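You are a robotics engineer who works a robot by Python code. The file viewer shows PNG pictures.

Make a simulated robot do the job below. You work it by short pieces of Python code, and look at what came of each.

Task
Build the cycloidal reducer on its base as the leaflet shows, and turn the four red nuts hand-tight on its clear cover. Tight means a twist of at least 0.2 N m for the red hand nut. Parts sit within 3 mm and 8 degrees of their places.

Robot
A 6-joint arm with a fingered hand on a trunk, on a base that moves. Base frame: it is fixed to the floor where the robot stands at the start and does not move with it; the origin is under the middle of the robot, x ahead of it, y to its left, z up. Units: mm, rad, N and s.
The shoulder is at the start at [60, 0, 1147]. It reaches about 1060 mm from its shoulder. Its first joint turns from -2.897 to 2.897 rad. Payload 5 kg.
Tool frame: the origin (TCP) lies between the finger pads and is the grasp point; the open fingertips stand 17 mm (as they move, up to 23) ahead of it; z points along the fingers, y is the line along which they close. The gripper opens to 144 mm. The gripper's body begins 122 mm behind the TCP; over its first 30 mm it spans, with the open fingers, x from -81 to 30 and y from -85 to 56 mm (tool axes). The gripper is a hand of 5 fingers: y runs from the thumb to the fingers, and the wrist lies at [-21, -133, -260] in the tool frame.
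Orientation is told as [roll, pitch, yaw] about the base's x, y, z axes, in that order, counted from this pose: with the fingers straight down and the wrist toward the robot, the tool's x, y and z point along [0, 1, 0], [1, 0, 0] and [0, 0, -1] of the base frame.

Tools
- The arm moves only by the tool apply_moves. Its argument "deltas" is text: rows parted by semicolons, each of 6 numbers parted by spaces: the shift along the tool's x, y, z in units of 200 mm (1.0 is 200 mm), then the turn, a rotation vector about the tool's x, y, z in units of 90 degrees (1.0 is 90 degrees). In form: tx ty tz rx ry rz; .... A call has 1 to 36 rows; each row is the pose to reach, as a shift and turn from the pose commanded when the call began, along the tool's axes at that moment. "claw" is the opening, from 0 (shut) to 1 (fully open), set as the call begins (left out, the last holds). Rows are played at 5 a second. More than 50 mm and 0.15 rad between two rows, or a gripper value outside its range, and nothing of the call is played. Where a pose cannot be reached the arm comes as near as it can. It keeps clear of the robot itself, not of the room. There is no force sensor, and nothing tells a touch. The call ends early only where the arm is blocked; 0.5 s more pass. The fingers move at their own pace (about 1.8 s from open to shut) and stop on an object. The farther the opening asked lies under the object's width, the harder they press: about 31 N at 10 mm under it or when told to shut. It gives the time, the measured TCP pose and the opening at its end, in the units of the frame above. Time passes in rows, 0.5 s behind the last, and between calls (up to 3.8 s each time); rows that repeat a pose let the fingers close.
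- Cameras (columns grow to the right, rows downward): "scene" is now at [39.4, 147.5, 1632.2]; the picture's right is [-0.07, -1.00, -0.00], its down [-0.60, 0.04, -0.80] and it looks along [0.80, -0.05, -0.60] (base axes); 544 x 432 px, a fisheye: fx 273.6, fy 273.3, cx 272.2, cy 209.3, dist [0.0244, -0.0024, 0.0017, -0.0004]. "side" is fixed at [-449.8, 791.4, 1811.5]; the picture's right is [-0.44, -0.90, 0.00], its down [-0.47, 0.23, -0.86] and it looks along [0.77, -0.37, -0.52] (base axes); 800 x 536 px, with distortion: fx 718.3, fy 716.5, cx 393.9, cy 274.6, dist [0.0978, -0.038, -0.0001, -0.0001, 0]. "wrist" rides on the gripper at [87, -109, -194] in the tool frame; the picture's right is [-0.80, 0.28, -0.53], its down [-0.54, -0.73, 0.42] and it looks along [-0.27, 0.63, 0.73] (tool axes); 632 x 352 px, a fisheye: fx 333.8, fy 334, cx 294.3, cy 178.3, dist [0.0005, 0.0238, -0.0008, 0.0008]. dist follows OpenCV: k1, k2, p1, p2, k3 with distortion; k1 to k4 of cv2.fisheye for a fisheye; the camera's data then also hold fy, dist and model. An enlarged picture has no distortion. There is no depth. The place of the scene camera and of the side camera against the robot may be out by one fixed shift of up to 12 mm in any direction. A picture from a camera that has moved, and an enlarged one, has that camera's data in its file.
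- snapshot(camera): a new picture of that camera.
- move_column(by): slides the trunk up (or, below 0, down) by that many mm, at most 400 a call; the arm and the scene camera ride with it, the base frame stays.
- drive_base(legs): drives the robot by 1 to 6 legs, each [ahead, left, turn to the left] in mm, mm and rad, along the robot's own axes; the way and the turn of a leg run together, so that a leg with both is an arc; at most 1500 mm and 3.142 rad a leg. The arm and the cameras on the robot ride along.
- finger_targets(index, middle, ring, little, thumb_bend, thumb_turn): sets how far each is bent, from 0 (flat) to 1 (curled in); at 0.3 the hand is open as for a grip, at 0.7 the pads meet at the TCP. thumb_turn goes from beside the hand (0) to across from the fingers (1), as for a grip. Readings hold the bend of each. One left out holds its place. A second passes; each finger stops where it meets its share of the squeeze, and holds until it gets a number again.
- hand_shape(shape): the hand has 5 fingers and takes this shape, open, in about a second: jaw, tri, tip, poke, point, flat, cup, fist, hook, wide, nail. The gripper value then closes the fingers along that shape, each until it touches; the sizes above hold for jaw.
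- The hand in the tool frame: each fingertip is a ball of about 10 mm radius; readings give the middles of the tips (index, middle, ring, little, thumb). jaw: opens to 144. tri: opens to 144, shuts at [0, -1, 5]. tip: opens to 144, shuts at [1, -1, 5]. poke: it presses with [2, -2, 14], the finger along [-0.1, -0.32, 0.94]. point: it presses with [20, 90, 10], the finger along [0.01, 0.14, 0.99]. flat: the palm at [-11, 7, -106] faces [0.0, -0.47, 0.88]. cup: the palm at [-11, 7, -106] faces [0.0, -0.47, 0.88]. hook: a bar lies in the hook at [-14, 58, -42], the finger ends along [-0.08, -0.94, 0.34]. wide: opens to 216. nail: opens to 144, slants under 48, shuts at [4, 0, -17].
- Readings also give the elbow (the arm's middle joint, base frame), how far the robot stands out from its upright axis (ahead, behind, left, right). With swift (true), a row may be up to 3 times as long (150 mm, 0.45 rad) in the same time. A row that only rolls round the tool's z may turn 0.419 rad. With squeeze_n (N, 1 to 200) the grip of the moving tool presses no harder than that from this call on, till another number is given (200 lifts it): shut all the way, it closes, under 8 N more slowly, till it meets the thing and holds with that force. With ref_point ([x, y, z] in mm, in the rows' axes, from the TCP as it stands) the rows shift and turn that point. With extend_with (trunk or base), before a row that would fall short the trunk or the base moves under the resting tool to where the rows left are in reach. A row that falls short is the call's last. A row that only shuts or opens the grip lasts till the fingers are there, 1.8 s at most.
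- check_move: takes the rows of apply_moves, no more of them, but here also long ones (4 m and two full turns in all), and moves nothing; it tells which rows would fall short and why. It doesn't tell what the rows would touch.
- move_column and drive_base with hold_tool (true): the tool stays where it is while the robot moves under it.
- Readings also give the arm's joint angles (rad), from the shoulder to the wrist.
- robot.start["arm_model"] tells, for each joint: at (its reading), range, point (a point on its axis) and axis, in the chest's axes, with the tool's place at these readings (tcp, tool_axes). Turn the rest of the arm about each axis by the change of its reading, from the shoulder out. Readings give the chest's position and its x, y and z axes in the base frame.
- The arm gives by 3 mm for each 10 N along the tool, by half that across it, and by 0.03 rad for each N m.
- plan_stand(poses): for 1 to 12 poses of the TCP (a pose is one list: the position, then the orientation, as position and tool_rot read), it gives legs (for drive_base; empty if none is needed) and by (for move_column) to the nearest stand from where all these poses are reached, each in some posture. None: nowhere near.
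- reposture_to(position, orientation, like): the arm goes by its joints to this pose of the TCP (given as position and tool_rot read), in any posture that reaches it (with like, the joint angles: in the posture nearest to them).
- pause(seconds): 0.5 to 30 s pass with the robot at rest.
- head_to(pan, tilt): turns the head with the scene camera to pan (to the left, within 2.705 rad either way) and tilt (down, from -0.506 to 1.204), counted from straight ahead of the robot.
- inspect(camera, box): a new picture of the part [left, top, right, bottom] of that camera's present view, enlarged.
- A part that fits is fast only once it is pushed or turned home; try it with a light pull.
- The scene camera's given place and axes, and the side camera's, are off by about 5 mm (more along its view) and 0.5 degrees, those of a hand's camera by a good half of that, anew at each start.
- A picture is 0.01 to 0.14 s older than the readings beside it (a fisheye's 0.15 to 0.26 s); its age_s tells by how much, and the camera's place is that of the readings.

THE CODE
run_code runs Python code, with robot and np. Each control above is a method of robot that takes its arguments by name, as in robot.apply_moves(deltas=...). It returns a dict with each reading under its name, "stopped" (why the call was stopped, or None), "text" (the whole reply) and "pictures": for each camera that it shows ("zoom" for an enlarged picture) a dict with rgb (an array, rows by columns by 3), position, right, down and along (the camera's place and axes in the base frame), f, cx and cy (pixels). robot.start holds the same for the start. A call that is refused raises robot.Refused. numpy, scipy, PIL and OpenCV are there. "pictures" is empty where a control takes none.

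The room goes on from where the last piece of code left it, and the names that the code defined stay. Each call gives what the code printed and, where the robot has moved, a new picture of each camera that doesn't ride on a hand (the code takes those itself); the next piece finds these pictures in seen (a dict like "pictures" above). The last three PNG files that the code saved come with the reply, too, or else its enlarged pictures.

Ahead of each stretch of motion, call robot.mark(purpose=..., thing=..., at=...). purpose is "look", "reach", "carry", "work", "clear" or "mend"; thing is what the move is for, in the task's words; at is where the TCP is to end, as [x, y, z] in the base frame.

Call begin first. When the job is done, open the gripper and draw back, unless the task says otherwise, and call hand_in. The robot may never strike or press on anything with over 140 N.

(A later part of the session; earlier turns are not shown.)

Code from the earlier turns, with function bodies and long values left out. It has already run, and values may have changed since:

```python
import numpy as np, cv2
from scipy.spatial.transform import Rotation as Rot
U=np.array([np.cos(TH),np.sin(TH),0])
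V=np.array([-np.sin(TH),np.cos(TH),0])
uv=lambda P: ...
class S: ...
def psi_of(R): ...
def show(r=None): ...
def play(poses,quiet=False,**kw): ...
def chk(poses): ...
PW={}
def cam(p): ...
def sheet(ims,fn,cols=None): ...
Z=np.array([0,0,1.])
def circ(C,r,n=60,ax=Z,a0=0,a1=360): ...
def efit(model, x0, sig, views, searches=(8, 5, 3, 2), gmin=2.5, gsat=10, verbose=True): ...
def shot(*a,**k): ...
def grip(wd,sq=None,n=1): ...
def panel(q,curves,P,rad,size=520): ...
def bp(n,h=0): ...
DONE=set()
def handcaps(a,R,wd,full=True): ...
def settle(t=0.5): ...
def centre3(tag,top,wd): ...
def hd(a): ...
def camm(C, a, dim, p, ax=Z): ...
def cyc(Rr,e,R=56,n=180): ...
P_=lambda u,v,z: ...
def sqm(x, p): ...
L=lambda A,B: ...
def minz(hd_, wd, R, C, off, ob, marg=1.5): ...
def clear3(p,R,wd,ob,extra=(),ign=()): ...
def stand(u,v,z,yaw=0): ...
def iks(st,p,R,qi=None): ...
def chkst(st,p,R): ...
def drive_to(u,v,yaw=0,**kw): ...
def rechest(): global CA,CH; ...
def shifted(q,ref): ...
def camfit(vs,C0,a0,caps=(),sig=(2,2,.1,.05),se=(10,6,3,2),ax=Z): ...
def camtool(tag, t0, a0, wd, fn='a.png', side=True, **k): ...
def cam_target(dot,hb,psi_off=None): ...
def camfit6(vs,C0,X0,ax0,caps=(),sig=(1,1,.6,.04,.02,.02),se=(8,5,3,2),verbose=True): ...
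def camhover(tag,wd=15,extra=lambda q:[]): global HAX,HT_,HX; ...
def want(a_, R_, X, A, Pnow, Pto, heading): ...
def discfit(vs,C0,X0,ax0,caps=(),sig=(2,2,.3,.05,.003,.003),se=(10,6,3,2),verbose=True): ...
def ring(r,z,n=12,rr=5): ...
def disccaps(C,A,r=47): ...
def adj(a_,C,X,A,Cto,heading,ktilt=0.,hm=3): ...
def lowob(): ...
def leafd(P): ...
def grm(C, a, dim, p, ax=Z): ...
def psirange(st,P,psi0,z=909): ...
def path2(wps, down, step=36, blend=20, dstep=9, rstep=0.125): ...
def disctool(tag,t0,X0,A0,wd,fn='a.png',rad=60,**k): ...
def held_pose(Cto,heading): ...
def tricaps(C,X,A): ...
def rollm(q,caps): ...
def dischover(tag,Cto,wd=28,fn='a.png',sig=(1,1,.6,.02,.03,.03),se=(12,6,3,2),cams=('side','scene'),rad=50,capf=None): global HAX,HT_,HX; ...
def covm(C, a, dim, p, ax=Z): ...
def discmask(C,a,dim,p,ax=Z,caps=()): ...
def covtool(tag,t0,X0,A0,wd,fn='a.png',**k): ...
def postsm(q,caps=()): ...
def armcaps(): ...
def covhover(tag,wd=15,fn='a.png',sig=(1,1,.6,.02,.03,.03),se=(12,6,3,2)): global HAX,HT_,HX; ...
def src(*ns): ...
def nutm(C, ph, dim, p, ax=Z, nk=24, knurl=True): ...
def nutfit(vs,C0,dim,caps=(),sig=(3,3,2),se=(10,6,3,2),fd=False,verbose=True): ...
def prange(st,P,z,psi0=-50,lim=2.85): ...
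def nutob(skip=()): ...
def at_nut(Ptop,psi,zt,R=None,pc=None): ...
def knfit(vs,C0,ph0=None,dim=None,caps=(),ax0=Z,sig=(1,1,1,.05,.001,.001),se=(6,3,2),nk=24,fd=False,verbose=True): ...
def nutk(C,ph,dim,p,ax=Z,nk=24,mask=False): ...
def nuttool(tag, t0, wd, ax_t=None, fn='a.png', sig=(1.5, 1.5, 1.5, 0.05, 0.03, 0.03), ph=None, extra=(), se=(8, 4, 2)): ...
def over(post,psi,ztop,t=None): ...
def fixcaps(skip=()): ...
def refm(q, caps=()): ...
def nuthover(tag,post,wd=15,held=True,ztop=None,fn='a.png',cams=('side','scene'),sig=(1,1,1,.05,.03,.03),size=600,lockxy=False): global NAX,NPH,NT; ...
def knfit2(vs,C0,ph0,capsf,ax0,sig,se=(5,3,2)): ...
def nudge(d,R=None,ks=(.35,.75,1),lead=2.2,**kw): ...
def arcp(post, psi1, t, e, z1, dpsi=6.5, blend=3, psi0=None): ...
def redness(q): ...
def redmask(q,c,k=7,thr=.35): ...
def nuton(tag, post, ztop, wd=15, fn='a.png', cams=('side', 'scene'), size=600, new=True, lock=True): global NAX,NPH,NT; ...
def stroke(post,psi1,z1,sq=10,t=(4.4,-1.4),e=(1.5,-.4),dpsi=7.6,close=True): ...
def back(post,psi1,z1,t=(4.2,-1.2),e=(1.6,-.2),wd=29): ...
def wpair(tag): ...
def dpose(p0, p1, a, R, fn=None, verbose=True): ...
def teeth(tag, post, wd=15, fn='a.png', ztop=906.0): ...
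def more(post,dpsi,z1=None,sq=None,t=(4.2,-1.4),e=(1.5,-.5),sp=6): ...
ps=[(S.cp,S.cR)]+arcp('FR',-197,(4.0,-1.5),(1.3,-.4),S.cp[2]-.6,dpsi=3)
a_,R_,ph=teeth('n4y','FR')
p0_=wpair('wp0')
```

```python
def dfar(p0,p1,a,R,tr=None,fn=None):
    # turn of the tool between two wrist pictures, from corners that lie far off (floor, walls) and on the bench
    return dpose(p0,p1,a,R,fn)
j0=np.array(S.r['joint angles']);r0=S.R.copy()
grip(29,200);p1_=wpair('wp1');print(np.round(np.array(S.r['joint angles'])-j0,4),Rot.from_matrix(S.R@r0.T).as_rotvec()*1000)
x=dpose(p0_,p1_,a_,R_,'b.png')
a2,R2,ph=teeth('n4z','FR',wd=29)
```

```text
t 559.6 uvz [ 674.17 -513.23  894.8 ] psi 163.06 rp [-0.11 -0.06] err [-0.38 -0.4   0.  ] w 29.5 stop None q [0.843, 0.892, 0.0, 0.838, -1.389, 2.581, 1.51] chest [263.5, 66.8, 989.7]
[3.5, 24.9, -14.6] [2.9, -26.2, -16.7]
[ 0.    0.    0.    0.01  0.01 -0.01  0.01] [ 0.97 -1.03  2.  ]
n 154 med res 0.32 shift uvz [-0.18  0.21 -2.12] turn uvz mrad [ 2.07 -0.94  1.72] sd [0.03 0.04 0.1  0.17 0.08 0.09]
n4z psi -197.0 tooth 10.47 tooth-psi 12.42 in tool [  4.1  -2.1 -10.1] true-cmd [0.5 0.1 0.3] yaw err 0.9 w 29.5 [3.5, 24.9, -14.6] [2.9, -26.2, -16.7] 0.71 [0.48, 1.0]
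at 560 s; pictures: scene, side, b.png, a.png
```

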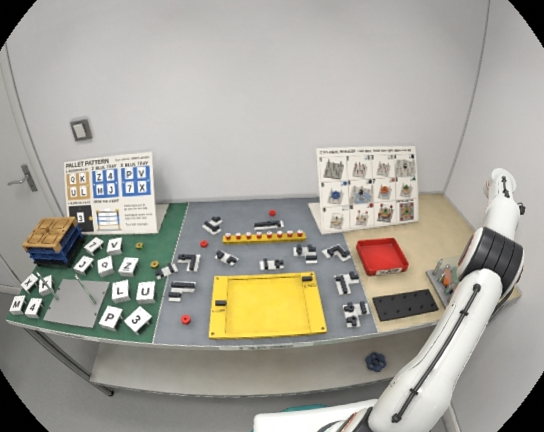

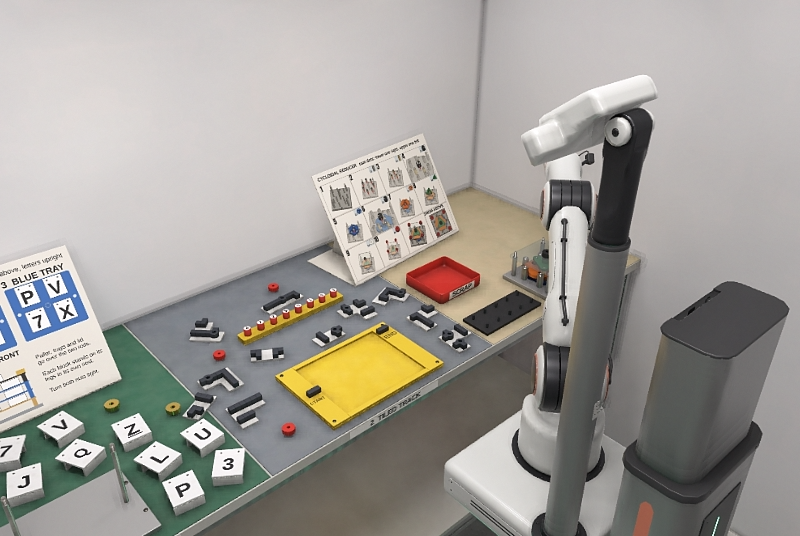

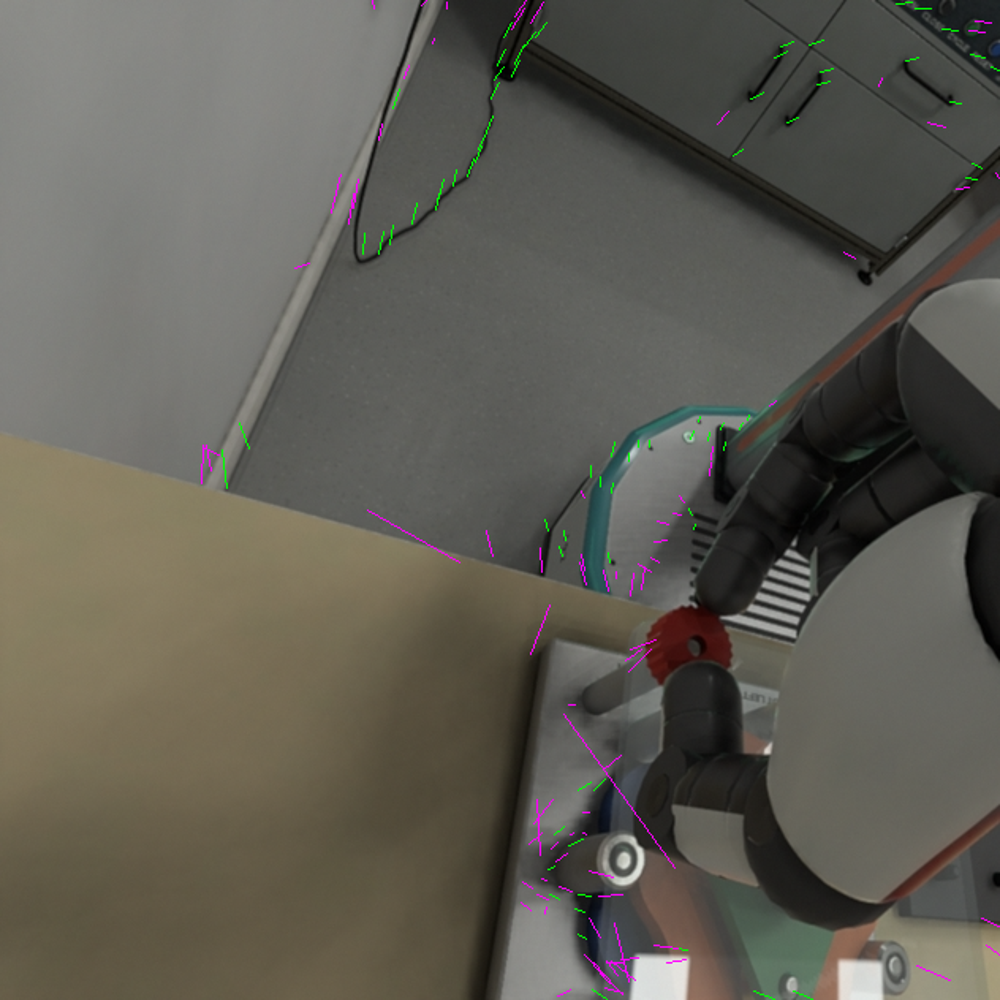

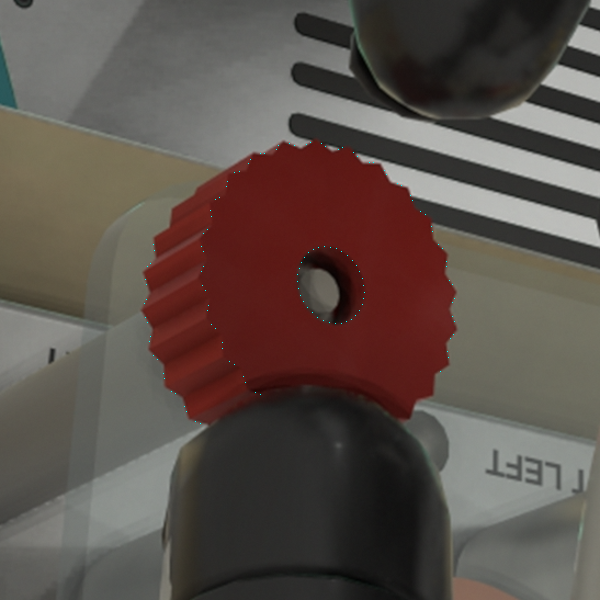

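```python
ps=arcp('FR',40,(4.0,-1.2),(1.4,-.3),895.4,dpsi=8.3);robot.mark(purpose='work',thing='red nut',at=[float(x) for x in ps[-1][0]]);play(ps);S.psi=40;settle()
a_,R_,C=nuton('n4A','FR',905.8,wd=29,fn='b.png')
q=cam(shot('siz','side',bp('FR',60),22));q2=cam(shot('scz','scene',bp('FR',60),20))
sheet([panel(q,[],bp('FR',60),14,800),panel(q2,[],bp('FR',60),18,800)],'a.png')
```

```text
t 566.0 uvz [ 677.59 -518.93  896.8 ] psi 40.16 rp [-0.34 -0.23] err [-0.86  0.46  1.4 ] w 29.5 stop None q [1.182, 0.721, 0.0, 1.122, 0.031, 1.848, -2.564] chest [263.2, 66.4, 989.7]
true [ 679.53 -519.88  896.99] true-cmd [ 1.23 -0.29  1.59  3.68 -5.59  0.35] read-cmd [-0.68  0.76  1.6 ] camread-cmd [1.56 0.35 2.29]
wzn4A med 0.41 inl 123/420; sizn4A med 0.52 inl 119/420; sczn4A med 0.51 inl 142/420
top z 905.70 top-stud [ 0.11 -0.11] in tool [ 3.7  -1.01 -8.73] tooth 10.36 tooth-psi 0.34 psi true 40.02 tips [3.5, 24.9, -14.6] [2.9, -26.2, -16.7]
at 566 s; pictures: scene, side, b.png, a.png
```

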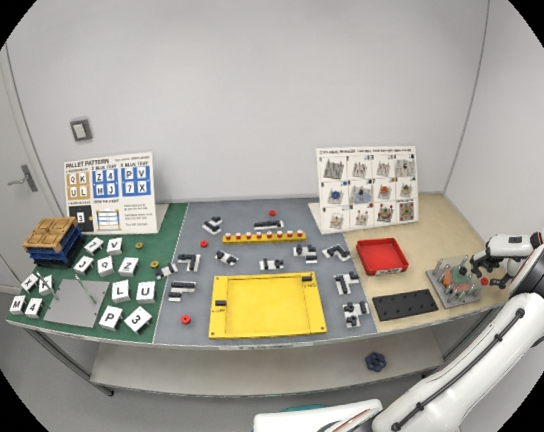

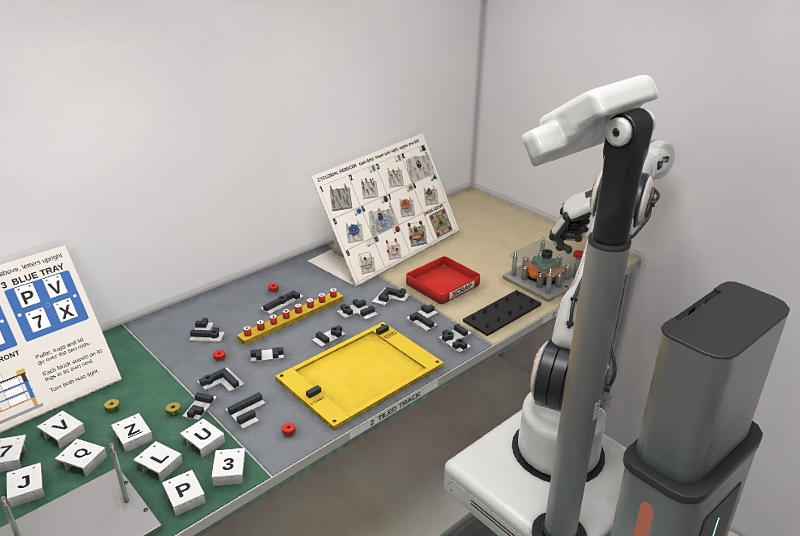

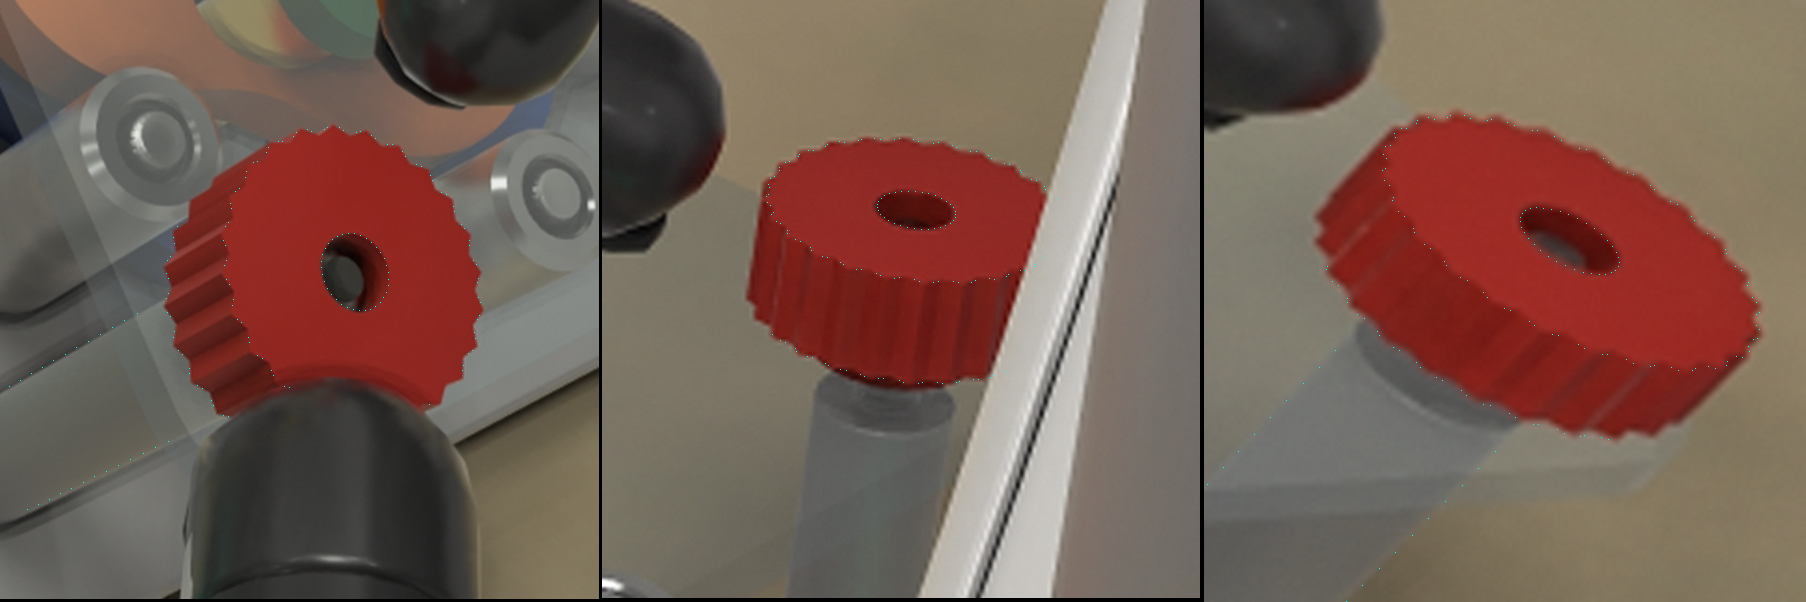

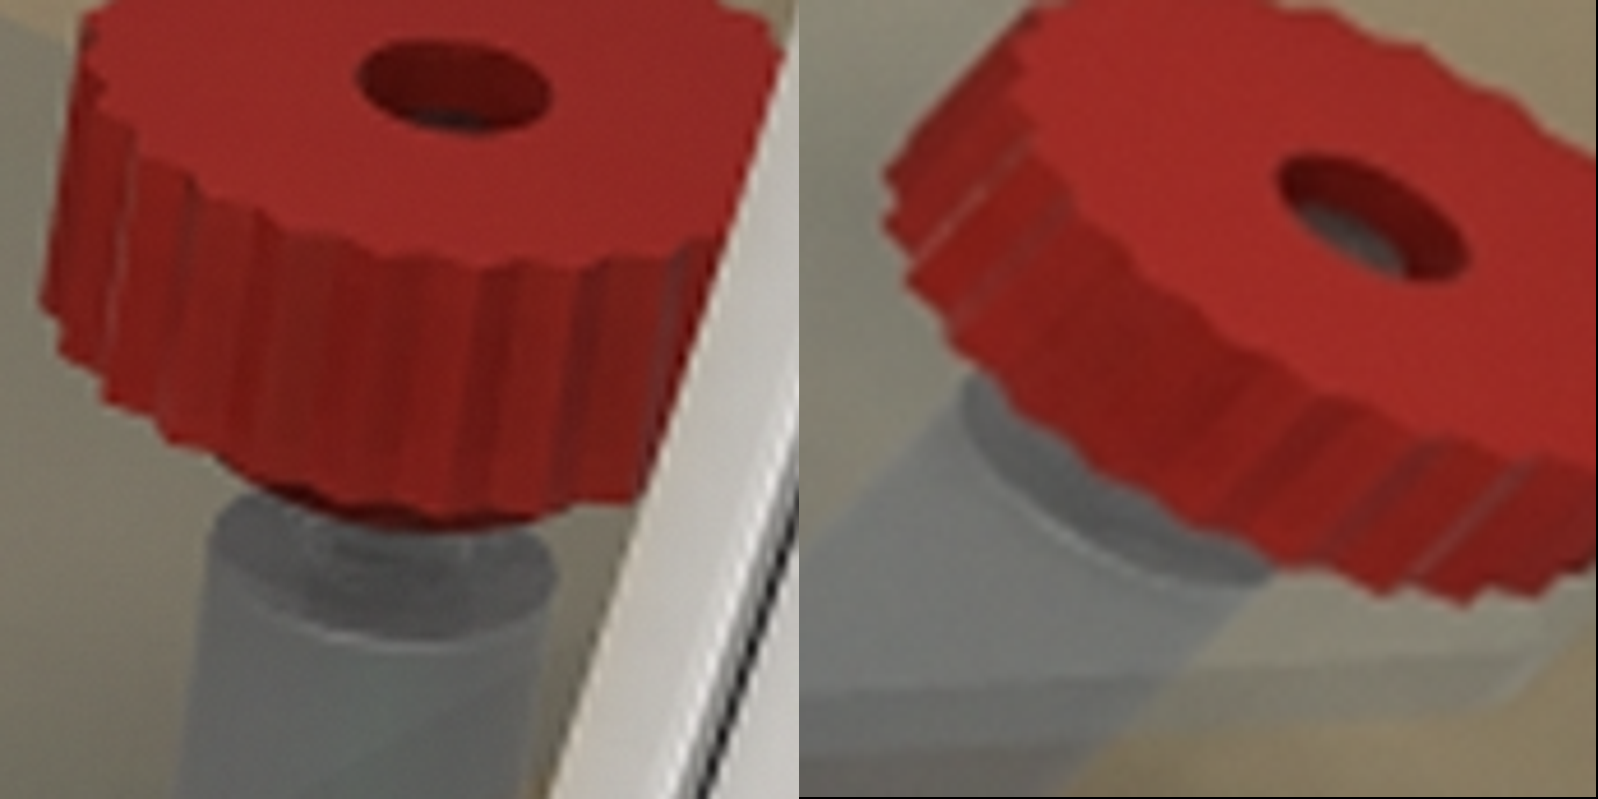

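```python
grip(0,26);a_,R_,ph=teeth('n4B','FR',fn=None,ztop=905.7);i0=teeth.im
more('FR',22.5,z1=894.8,t=(4.1,-1.8),e=(1.4,-.4),sp=5);a_,R_,ph=teeth('n4C','FR',fn=None,ztop=905.7);sheet([i0,teeth.im],'a.png')
```

```text
t 568.0 uvz [ 678.92 -521.68  896.6 ] psi 39.87 rp [-0.06 -0.4 ] err [ 1.14 -1.84  1.2 ] w 12.5 stop None q [1.182, 0.728, 0.0, 1.11, 0.03, 1.855, -2.56] chest [263.4, 66.4, 989.8]
[14.2, 14.9, -15.1] [1.9, -20.3, -17.3]
n4B psi 40.0 tooth 10.94 tooth-psi 0.94 in tool [ 5.  -1.4 -8. ] true-cmd [ 2.5 -1.3  2.1] yaw err 0.1 w 12.5 [14.2, 14.9, -15.1] [1.9, -20.3, -17.3] 0.73 [0.5, 1.0]
n4C psi 17.5 tooth 3.43 tooth-psi 0.89 in tool [ 3.3 -1.2 -7.1] true-cmd [ 0.8 -0.2  3.6] yaw err 0.7 w 12.5 [3.4, 18.0, -15.1] [5.1, -22.4, -16.6] 0.73 [0.49, 1.0]
at 570 s; pictures: scene, side, a.png
```

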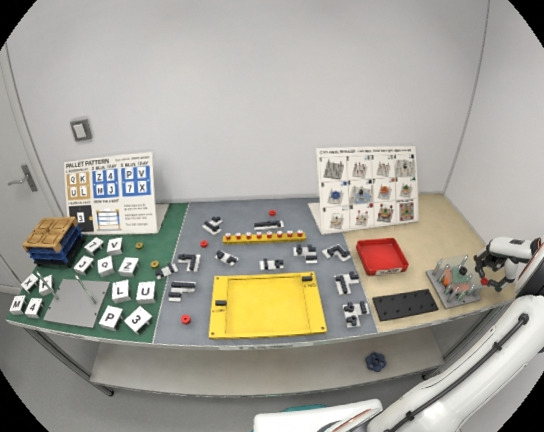

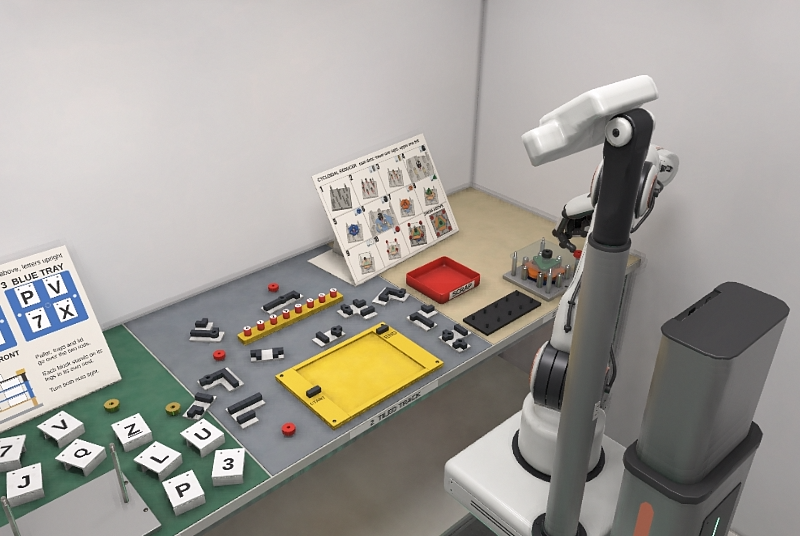

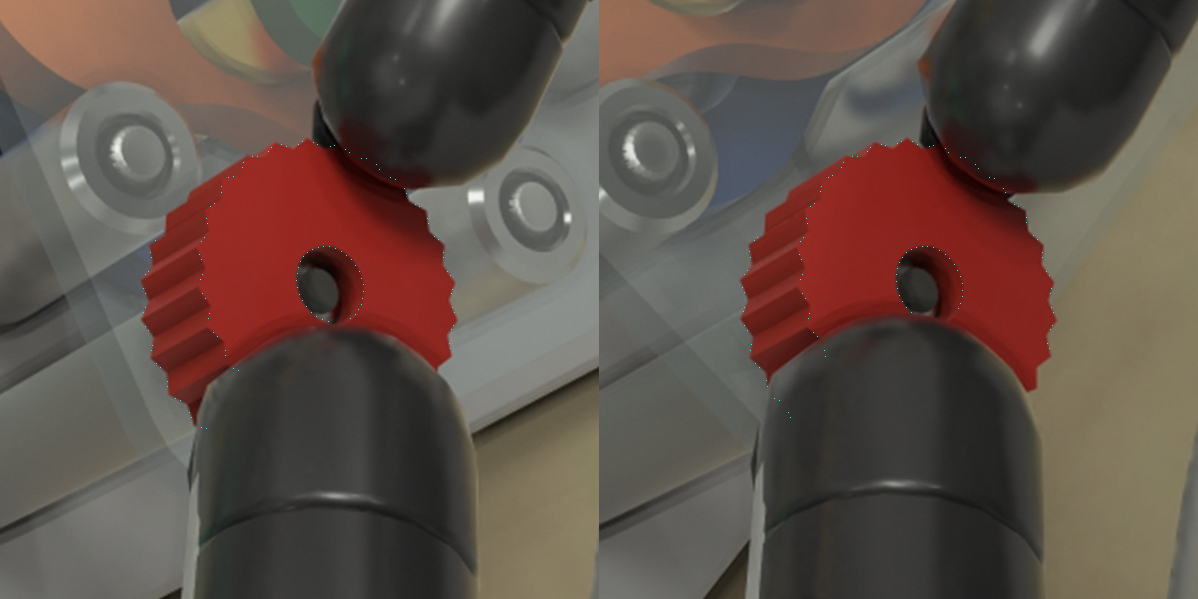

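```python
more('FR',37.5,z1=894.6,sq=16,t=(4.1,-1.6),e=(1.3,-.4));a_,R_,ph=teeth('n4D','FR',ztop=905.6)
```

```text
n4D psi -20.0 tooth 9.98 tooth-psi 14.77 in tool [ 3.2 -2.1 -8. ] true-cmd [ 2.3 -0.1  2.7] yaw err 3.6 w 13.2 [5.1, 17.6, -15.3] [3.2, -21.7, -16.7] 0.73 [0.49, 1.0]
at 572 s; pictures: scene, side, a.png
```

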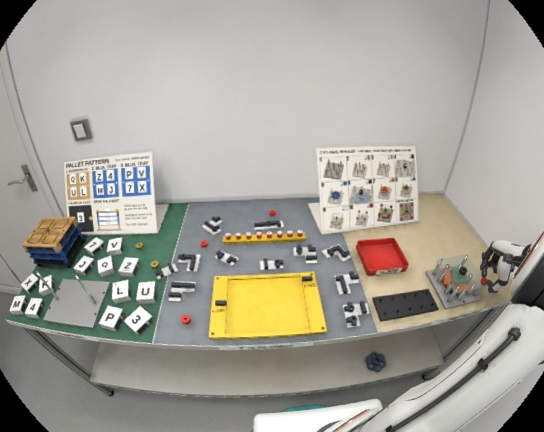

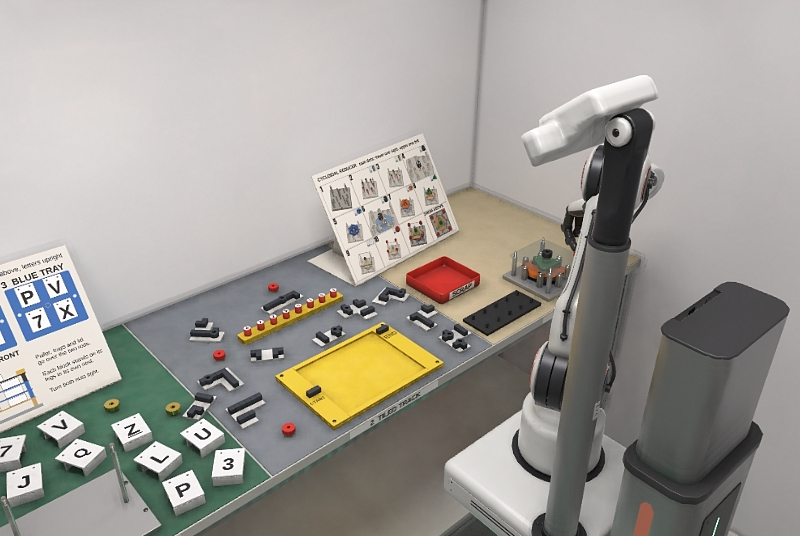

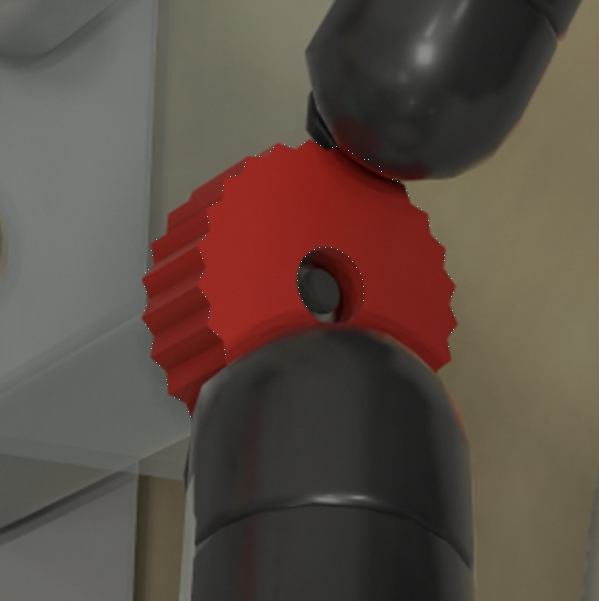

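```python
more('FR',7,t=(4.1,-1.6),e=(1.3,-.4),sp=4);a_,R_,ph=teeth('n4E','FR',ztop=905.6)
```

```text
n4E psi -27.0 tooth 3.03 tooth-psi 14.80 in tool [ 3.9 -2.1 -8.6] true-cmd [ 1.9 -0.8  1.8] yaw err 4.0 w 13.1 [4.4, 17.6, -15.6] [3.2, -21.7, -16.7] 0.73 [0.49, 1.0]
at 574 s; pictures: scene, side, a.png
```

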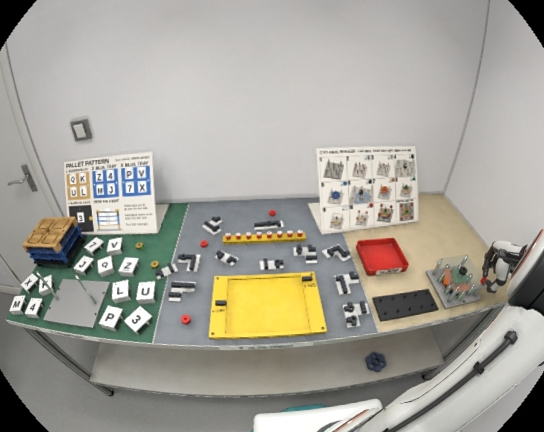

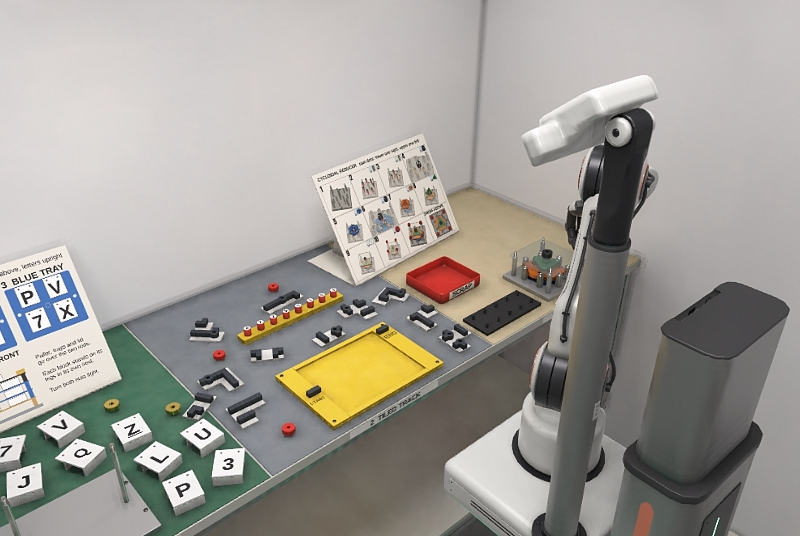

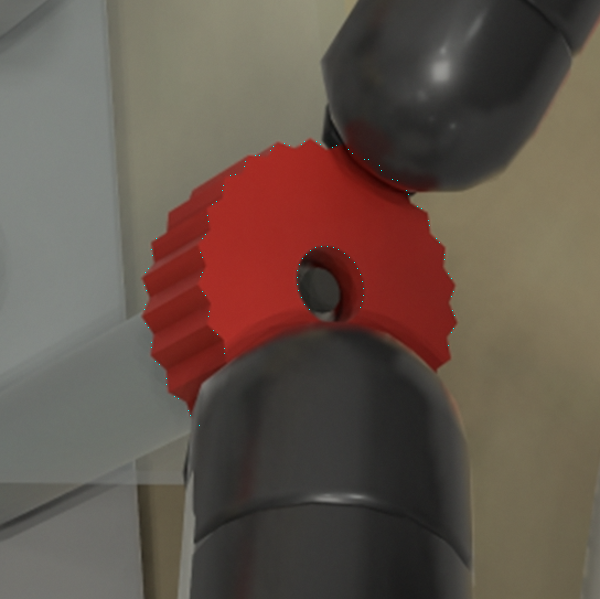

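```python
prev=14.8;ims=[]
for k,tag in enumerate('FGH'):
    more('FR',52.5,z1=S.cp[2]-.12,t=(4.1,-1.6),e=(1.3,-.5));a_,R_,ph=teeth('n4'+tag,'FR',ztop=905.4-.14*k,fn=None);ims.append(teeth.im)
    cur=(ph-psi_of(R_))%15;lag=(cur-prev+7.5)%15-7.5;print('lag',lag);prev=cur
    if abs(lag)>1.5: break
sheet(ims,'a.png')
```

```text
n4F psi -79.5 tooth 13.43 tooth-psi 2.56 in tool [ 5.7 -1.6 -7.8] true-cmd [-0.4 -1.4  2.7] yaw err 6.5 w 12.8 [3.8, 16.5, -14.7] [2.0, -22.0, -16.9] 0.73 [0.49, 1.0]
lag 2.7631593757923376
at 577 s; pictures: scene, side, a.png
```

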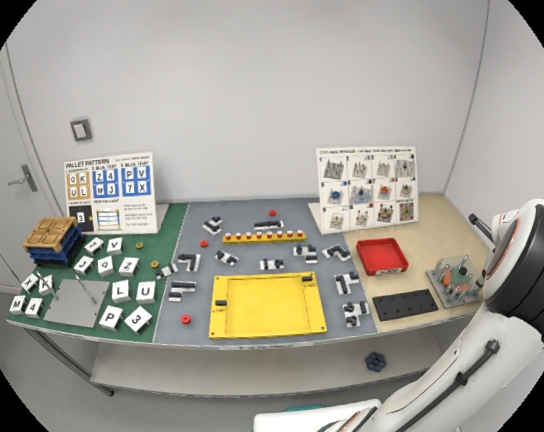

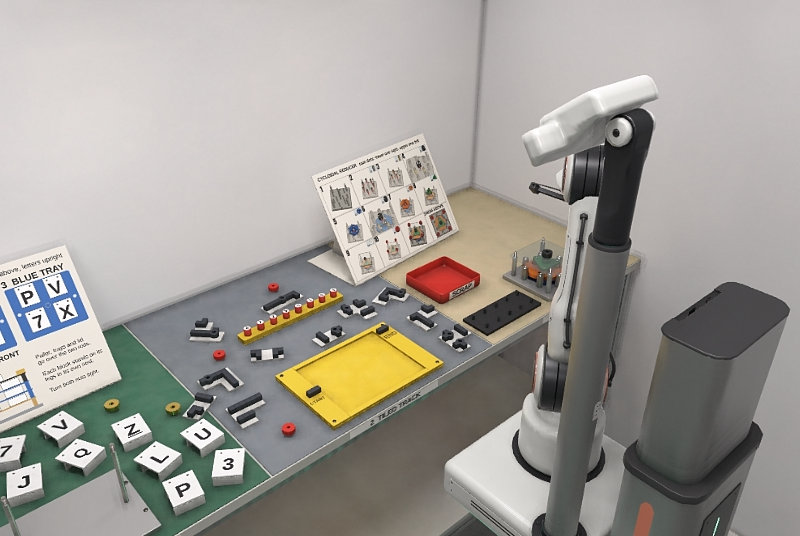

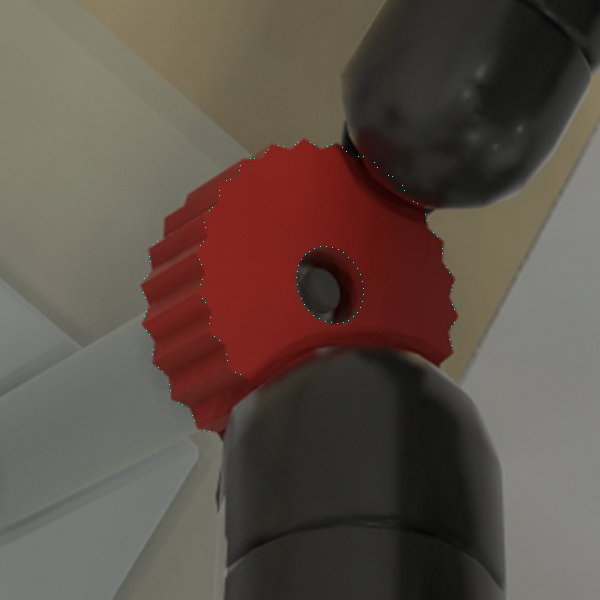

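```python
more('FR',7,t=(3.6,-1.6),e=(1.3,-.5),sp=4);a_,R_,ph=teeth('n4G','FR',ztop=905.4)
```

```text
n4G psi -86.5 tooth 13.39 tooth-psi 9.54 in tool [ 4.9 -2.  -7.8] true-cmd [-0.4 -1.5  2.6] yaw err 6.1 w 12.8 [3.8, 16.5, -14.7] [2.0, -22.0, -16.9] 0.73 [0.49, 1.0]
at 578 s; pictures: scene, side, a.png
```

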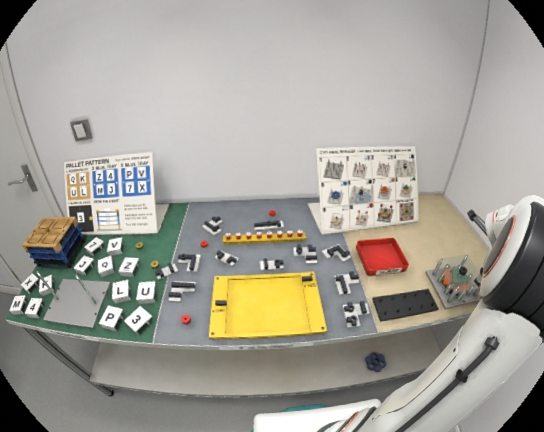

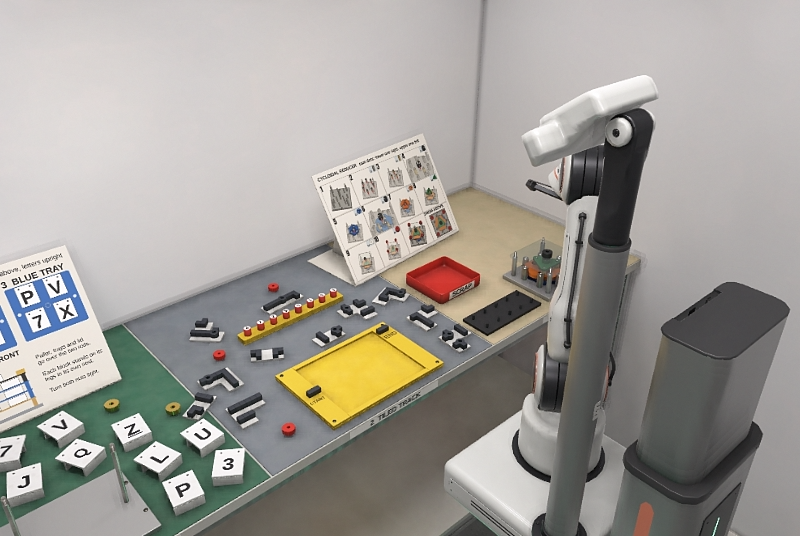

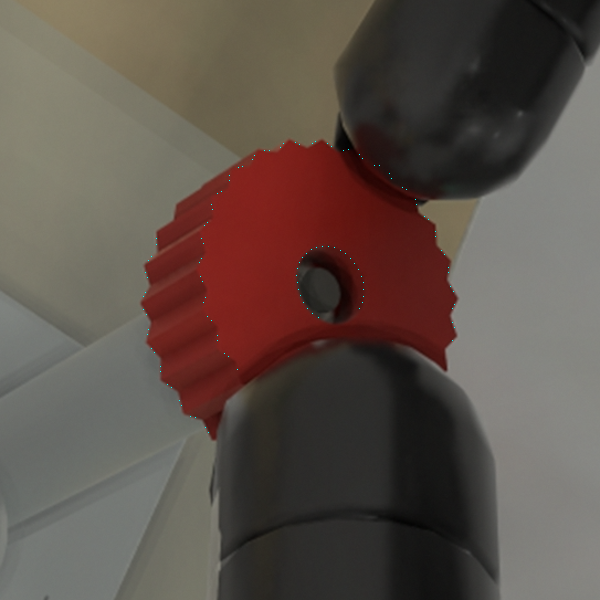

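```python
def basecheck():
    ex=handcaps(S.p,S.R,15);ac=armcaps();q=cam(shot('sibc','side',bp('shaft',40),115))
    cs=refm(q,ex+ac);o=bp('shaft')
    x=efit(lambda x,q:[((c-o)@Rot.from_rotvec(Z*x[2]).as_matrix().T+o+U*x[0]+V*x[1],m) for c,m in cs],np.zeros(3),[2,2,.03],[q],(6,3,2),verbose=False);print('base moved',x[:2].round(2),'deg %.2f'%np.degrees(x[2]))
basecheck()
pA=wpair('wpA');aA,RA=a_,R_
ps=[(S.cp,S.cR)]+arcp('FR',S.psi-14,(3.8,-1.7),(.8,-.8),S.cp[2]-1.2,dpsi=3.5)
robot.mark(purpose='work',thing='red nut',at=[float(x) for x in ps[-1][0]])
play(ps,claw=0,squeeze_n=40);S.psi-=14;settle()
a_,R_,ph=teeth('n4H','FR',ztop=905.4);p0_=wpair('wp0');basecheck()
```

```text
base moved [-0.34 -0.2 ] deg -0.02
t 579.8 uvz [ 669.34 -519.17  897.6 ] psi -99.99 rp [ 0.52 -0.17] err [-1.59 -1.87  4.32] w 11.8 stop None q [0.848, 0.269, 0.0, 1.806, -0.979, 0.901, 1.136] chest [262.5, 66.5, 990.5]
n4H psi -100.5 tooth 6.10 tooth-psi 1.03 in tool [ 4.6 -2.2 -7.8] true-cmd [-0.5 -1.5  3.8] yaw err 10.1 w 11.6 [3.8, 16.5, -14.7] [-0.7, -21.5, -16.5] 0.73 [0.5, 1.0]
base moved [-0.28 -0.26] deg 0.02
at 580 s; pictures: scene, side, a.png
```

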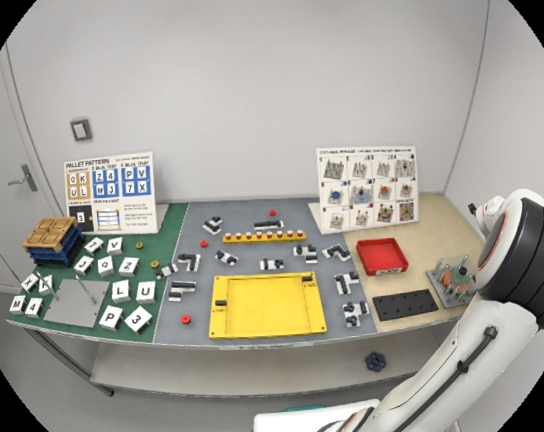

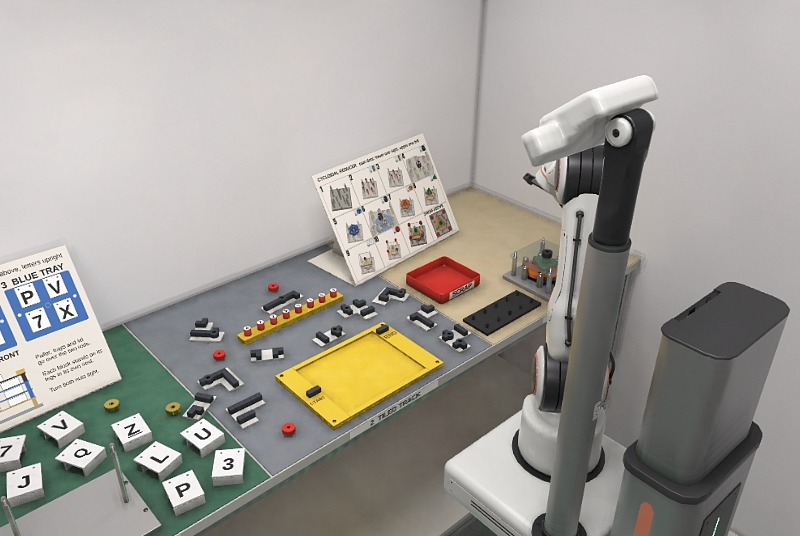

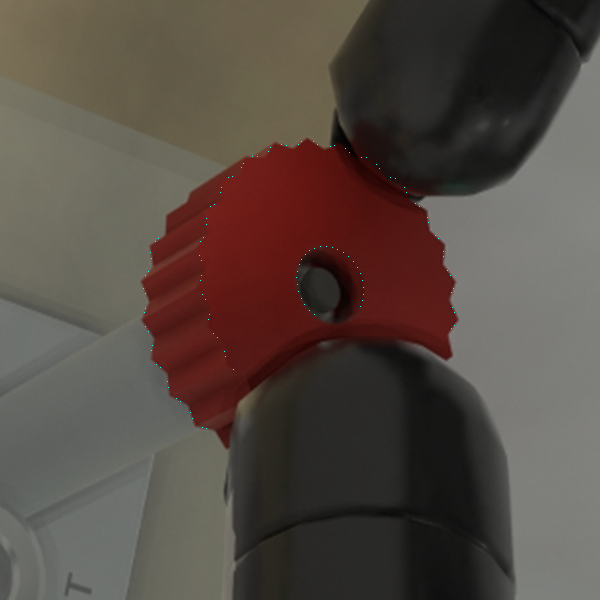

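```python
more('FR',10,t=(3.8,-1.7),e=(.8,-.8),sp=4);a_,R_,ph=teeth('n4I','FR',ztop=905.4);p0_=wpair('wp0');basecheck()
```

```text
n4I psi -110.5 tooth 11.47 tooth-psi 1.18 in tool [ 4.7 -2.  -7.6] true-cmd [-0.6 -1.3  4.2] yaw err 13.8 w 11.6 [3.8, 16.5, -14.7] [0.3, -21.4, -17.2] 0.73 [0.5, 1.0]
base moved [-0.29 -0.27] deg 0.01
at 582 s; pictures: scene, side, a.png
```

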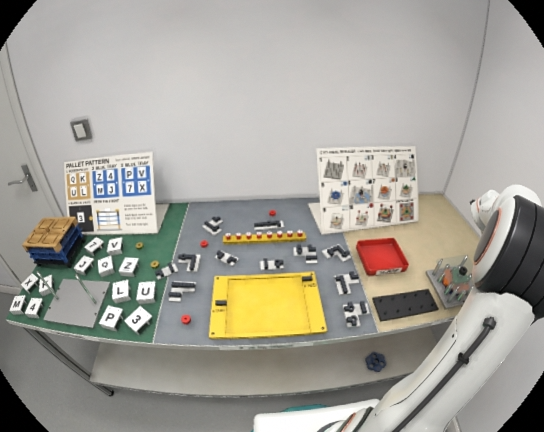

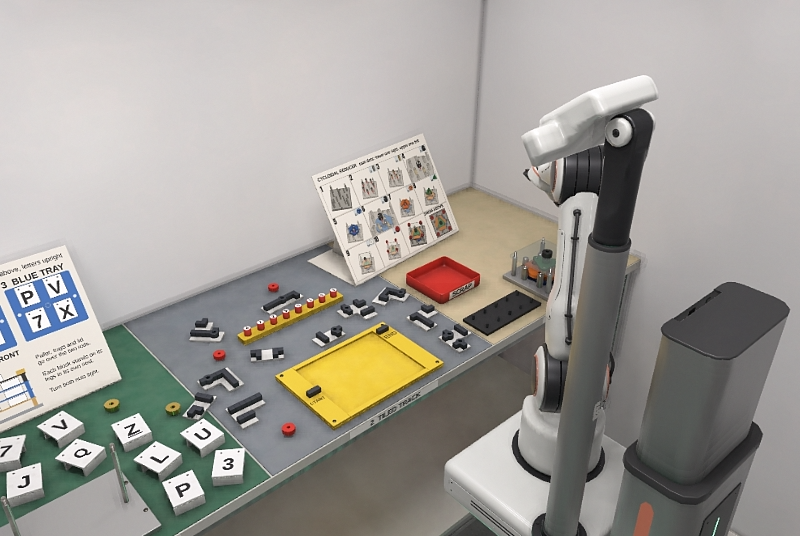

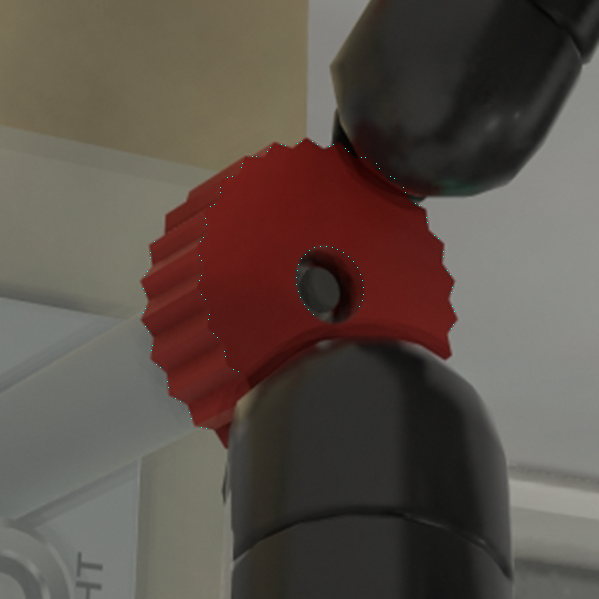

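```python
def yawerr(): return Rot.from_matrix(S.R@S.cR.T).as_rotvec()[2]*1000
def camyaw(p): return Rot.from_matrix(p['tR']@p['cR'].T).as_rotvec()[2]*1000
y0=yawerr();c0=camyaw(p0_);show()
robot.mark(purpose='clear',thing='red nut',at=[float(x) for x in S.cp+Z*30])
grip(29,200);p1_=wpair('wp1');print('read yaw err before/after',y0,yawerr(),'camera',c0,camyaw(p1_))
x=dpose(p0_,p1_,a_,R_,'b.png')
a2,R2,ph=teeth('n4J','FR',wd=29,ztop=905.4);basecheck()
```

```text
t 581.9 uvz [ 669.98 -518.72  896.  ] psi -109.78 rp [-0.06 -0.06] err [-0.79 -1.93  2.72] w 11.6 stop None q [0.815, 0.314, 0.0, 1.744, -1.04, 1.068, 1.244] chest [262.4, 66.6, 990.5]
t 583.4 uvz [ 672.12 -516.2   894.  ] psi -110.47 rp [ 0.   -0.11] err [0.61 1.07 0.72] w 31.2 stop None q [0.81, 0.321, 0.0, 1.742, -1.044, 1.075, 1.258] chest [263.2, 67.4, 990.3]
[2.5, 25.5, -16.7] [2.8, -26.6, -18.0]
read yaw err before/after 12.514954619898681 0.5154565339996294 camera 13.69365873670854 0.09418746922379549
n 153 med res 0.76 shift uvz [ 2.29  1.39 -3.36] turn uvz mrad [  1.77   0.99 -10.86] sd [0.03 0.02 0.07 0.48 0.66 0.21]
n4J psi -110.5 tooth 11.96 tooth-psi 2.41 in tool [  2.9   0.1 -11.2] true-cmd [1.5 0.2 0.4] yaw err 0.8 w 31.2 [2.5, 25.5, -16.7] [2.8, -26.6, -18.0] 0.71 [0.48, 1.0]
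base moved [-0.29 -0.27] deg 0.02
at 583 s; pictures: scene, side, b.png, a.png
```

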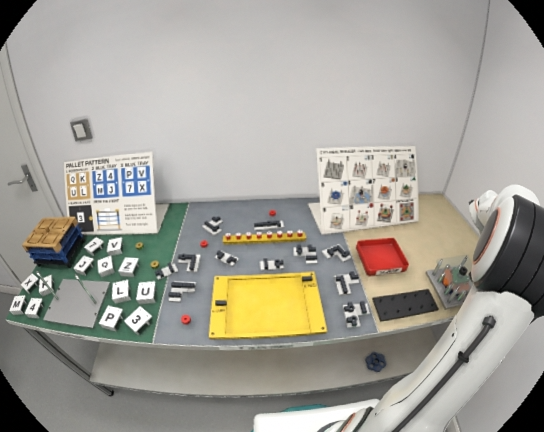

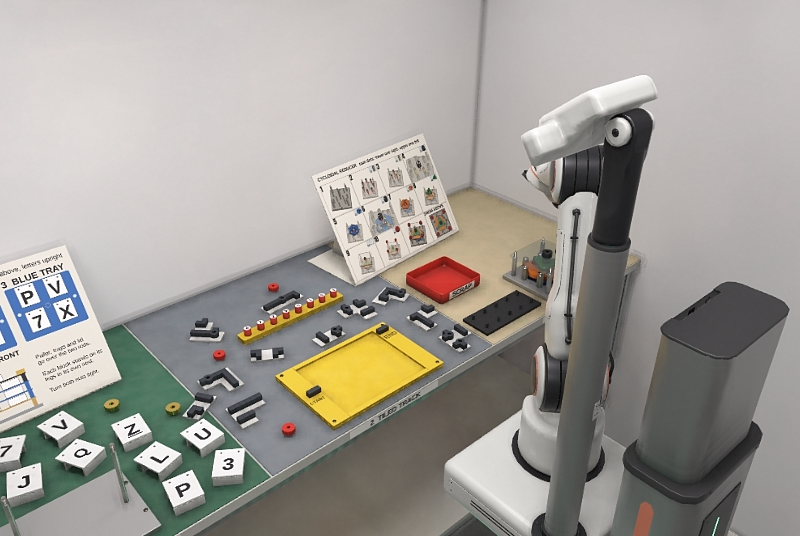

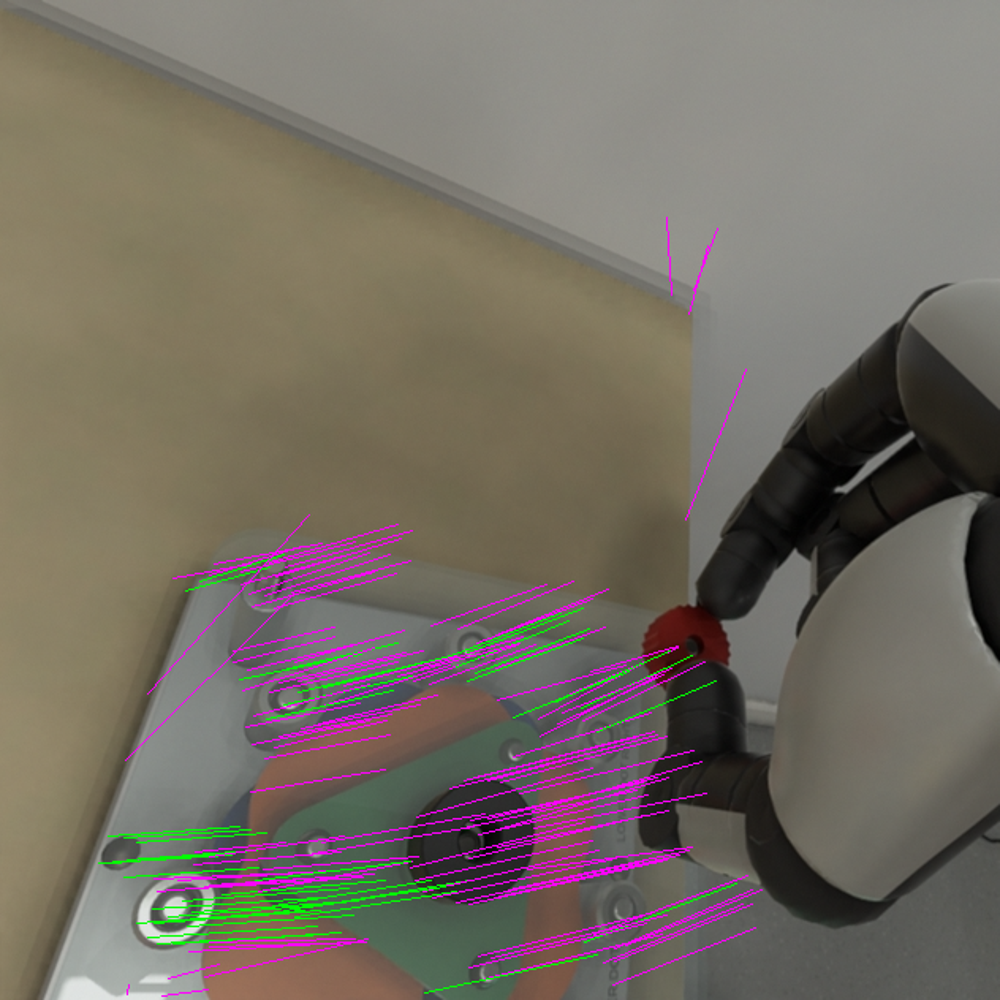

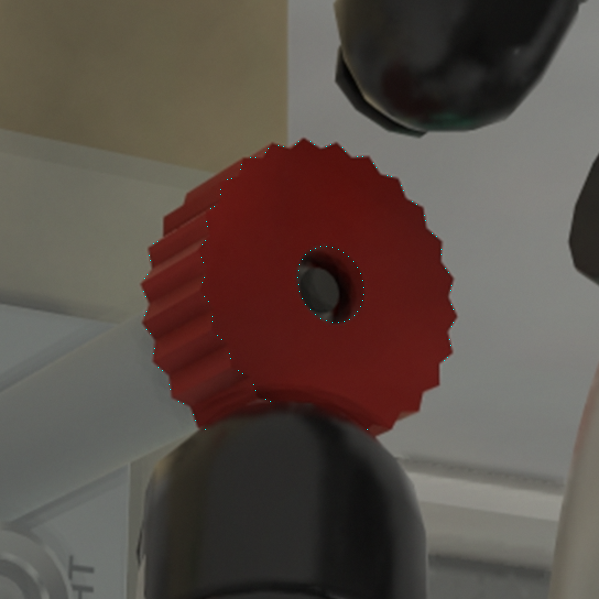

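```python
DONE.add('FRnut');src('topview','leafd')
ims=[]
for n in('N3','N2','N1'):
    c=uv(PW[n])
    for cm in('scene','side'):
        q=cam(shot(cm[:2]+n+'w',cm,PW[n],150 if cm=='scene' else 200));cs=[circ(np.r_[PW[n][:2],838],r,90) for r in(40,70,100)]+[np.array([PW[n]+Z*3.5+U*k for k in range(0,100,2)])]
        ims.append(panel(q,cs,PW[n],130,600))
sheet([ims[i] for i in(0,2,4,1,3,5)],'a.png',3)
```

```text
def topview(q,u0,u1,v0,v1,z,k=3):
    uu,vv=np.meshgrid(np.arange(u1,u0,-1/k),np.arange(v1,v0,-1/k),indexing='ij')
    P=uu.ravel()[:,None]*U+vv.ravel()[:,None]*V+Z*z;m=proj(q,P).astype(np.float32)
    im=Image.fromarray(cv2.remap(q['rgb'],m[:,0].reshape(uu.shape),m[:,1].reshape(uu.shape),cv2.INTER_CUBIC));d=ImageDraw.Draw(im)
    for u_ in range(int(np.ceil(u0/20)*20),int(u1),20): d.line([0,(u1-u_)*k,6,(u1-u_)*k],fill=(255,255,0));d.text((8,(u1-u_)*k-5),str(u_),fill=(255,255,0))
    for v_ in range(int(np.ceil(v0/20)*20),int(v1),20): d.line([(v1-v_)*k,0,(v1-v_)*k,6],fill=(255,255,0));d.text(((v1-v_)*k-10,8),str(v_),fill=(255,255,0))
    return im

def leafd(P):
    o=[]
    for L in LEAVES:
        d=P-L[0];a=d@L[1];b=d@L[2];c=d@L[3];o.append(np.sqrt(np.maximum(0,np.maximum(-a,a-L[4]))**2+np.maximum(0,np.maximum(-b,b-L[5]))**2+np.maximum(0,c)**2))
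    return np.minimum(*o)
at 583 s; pictures: a.png
```

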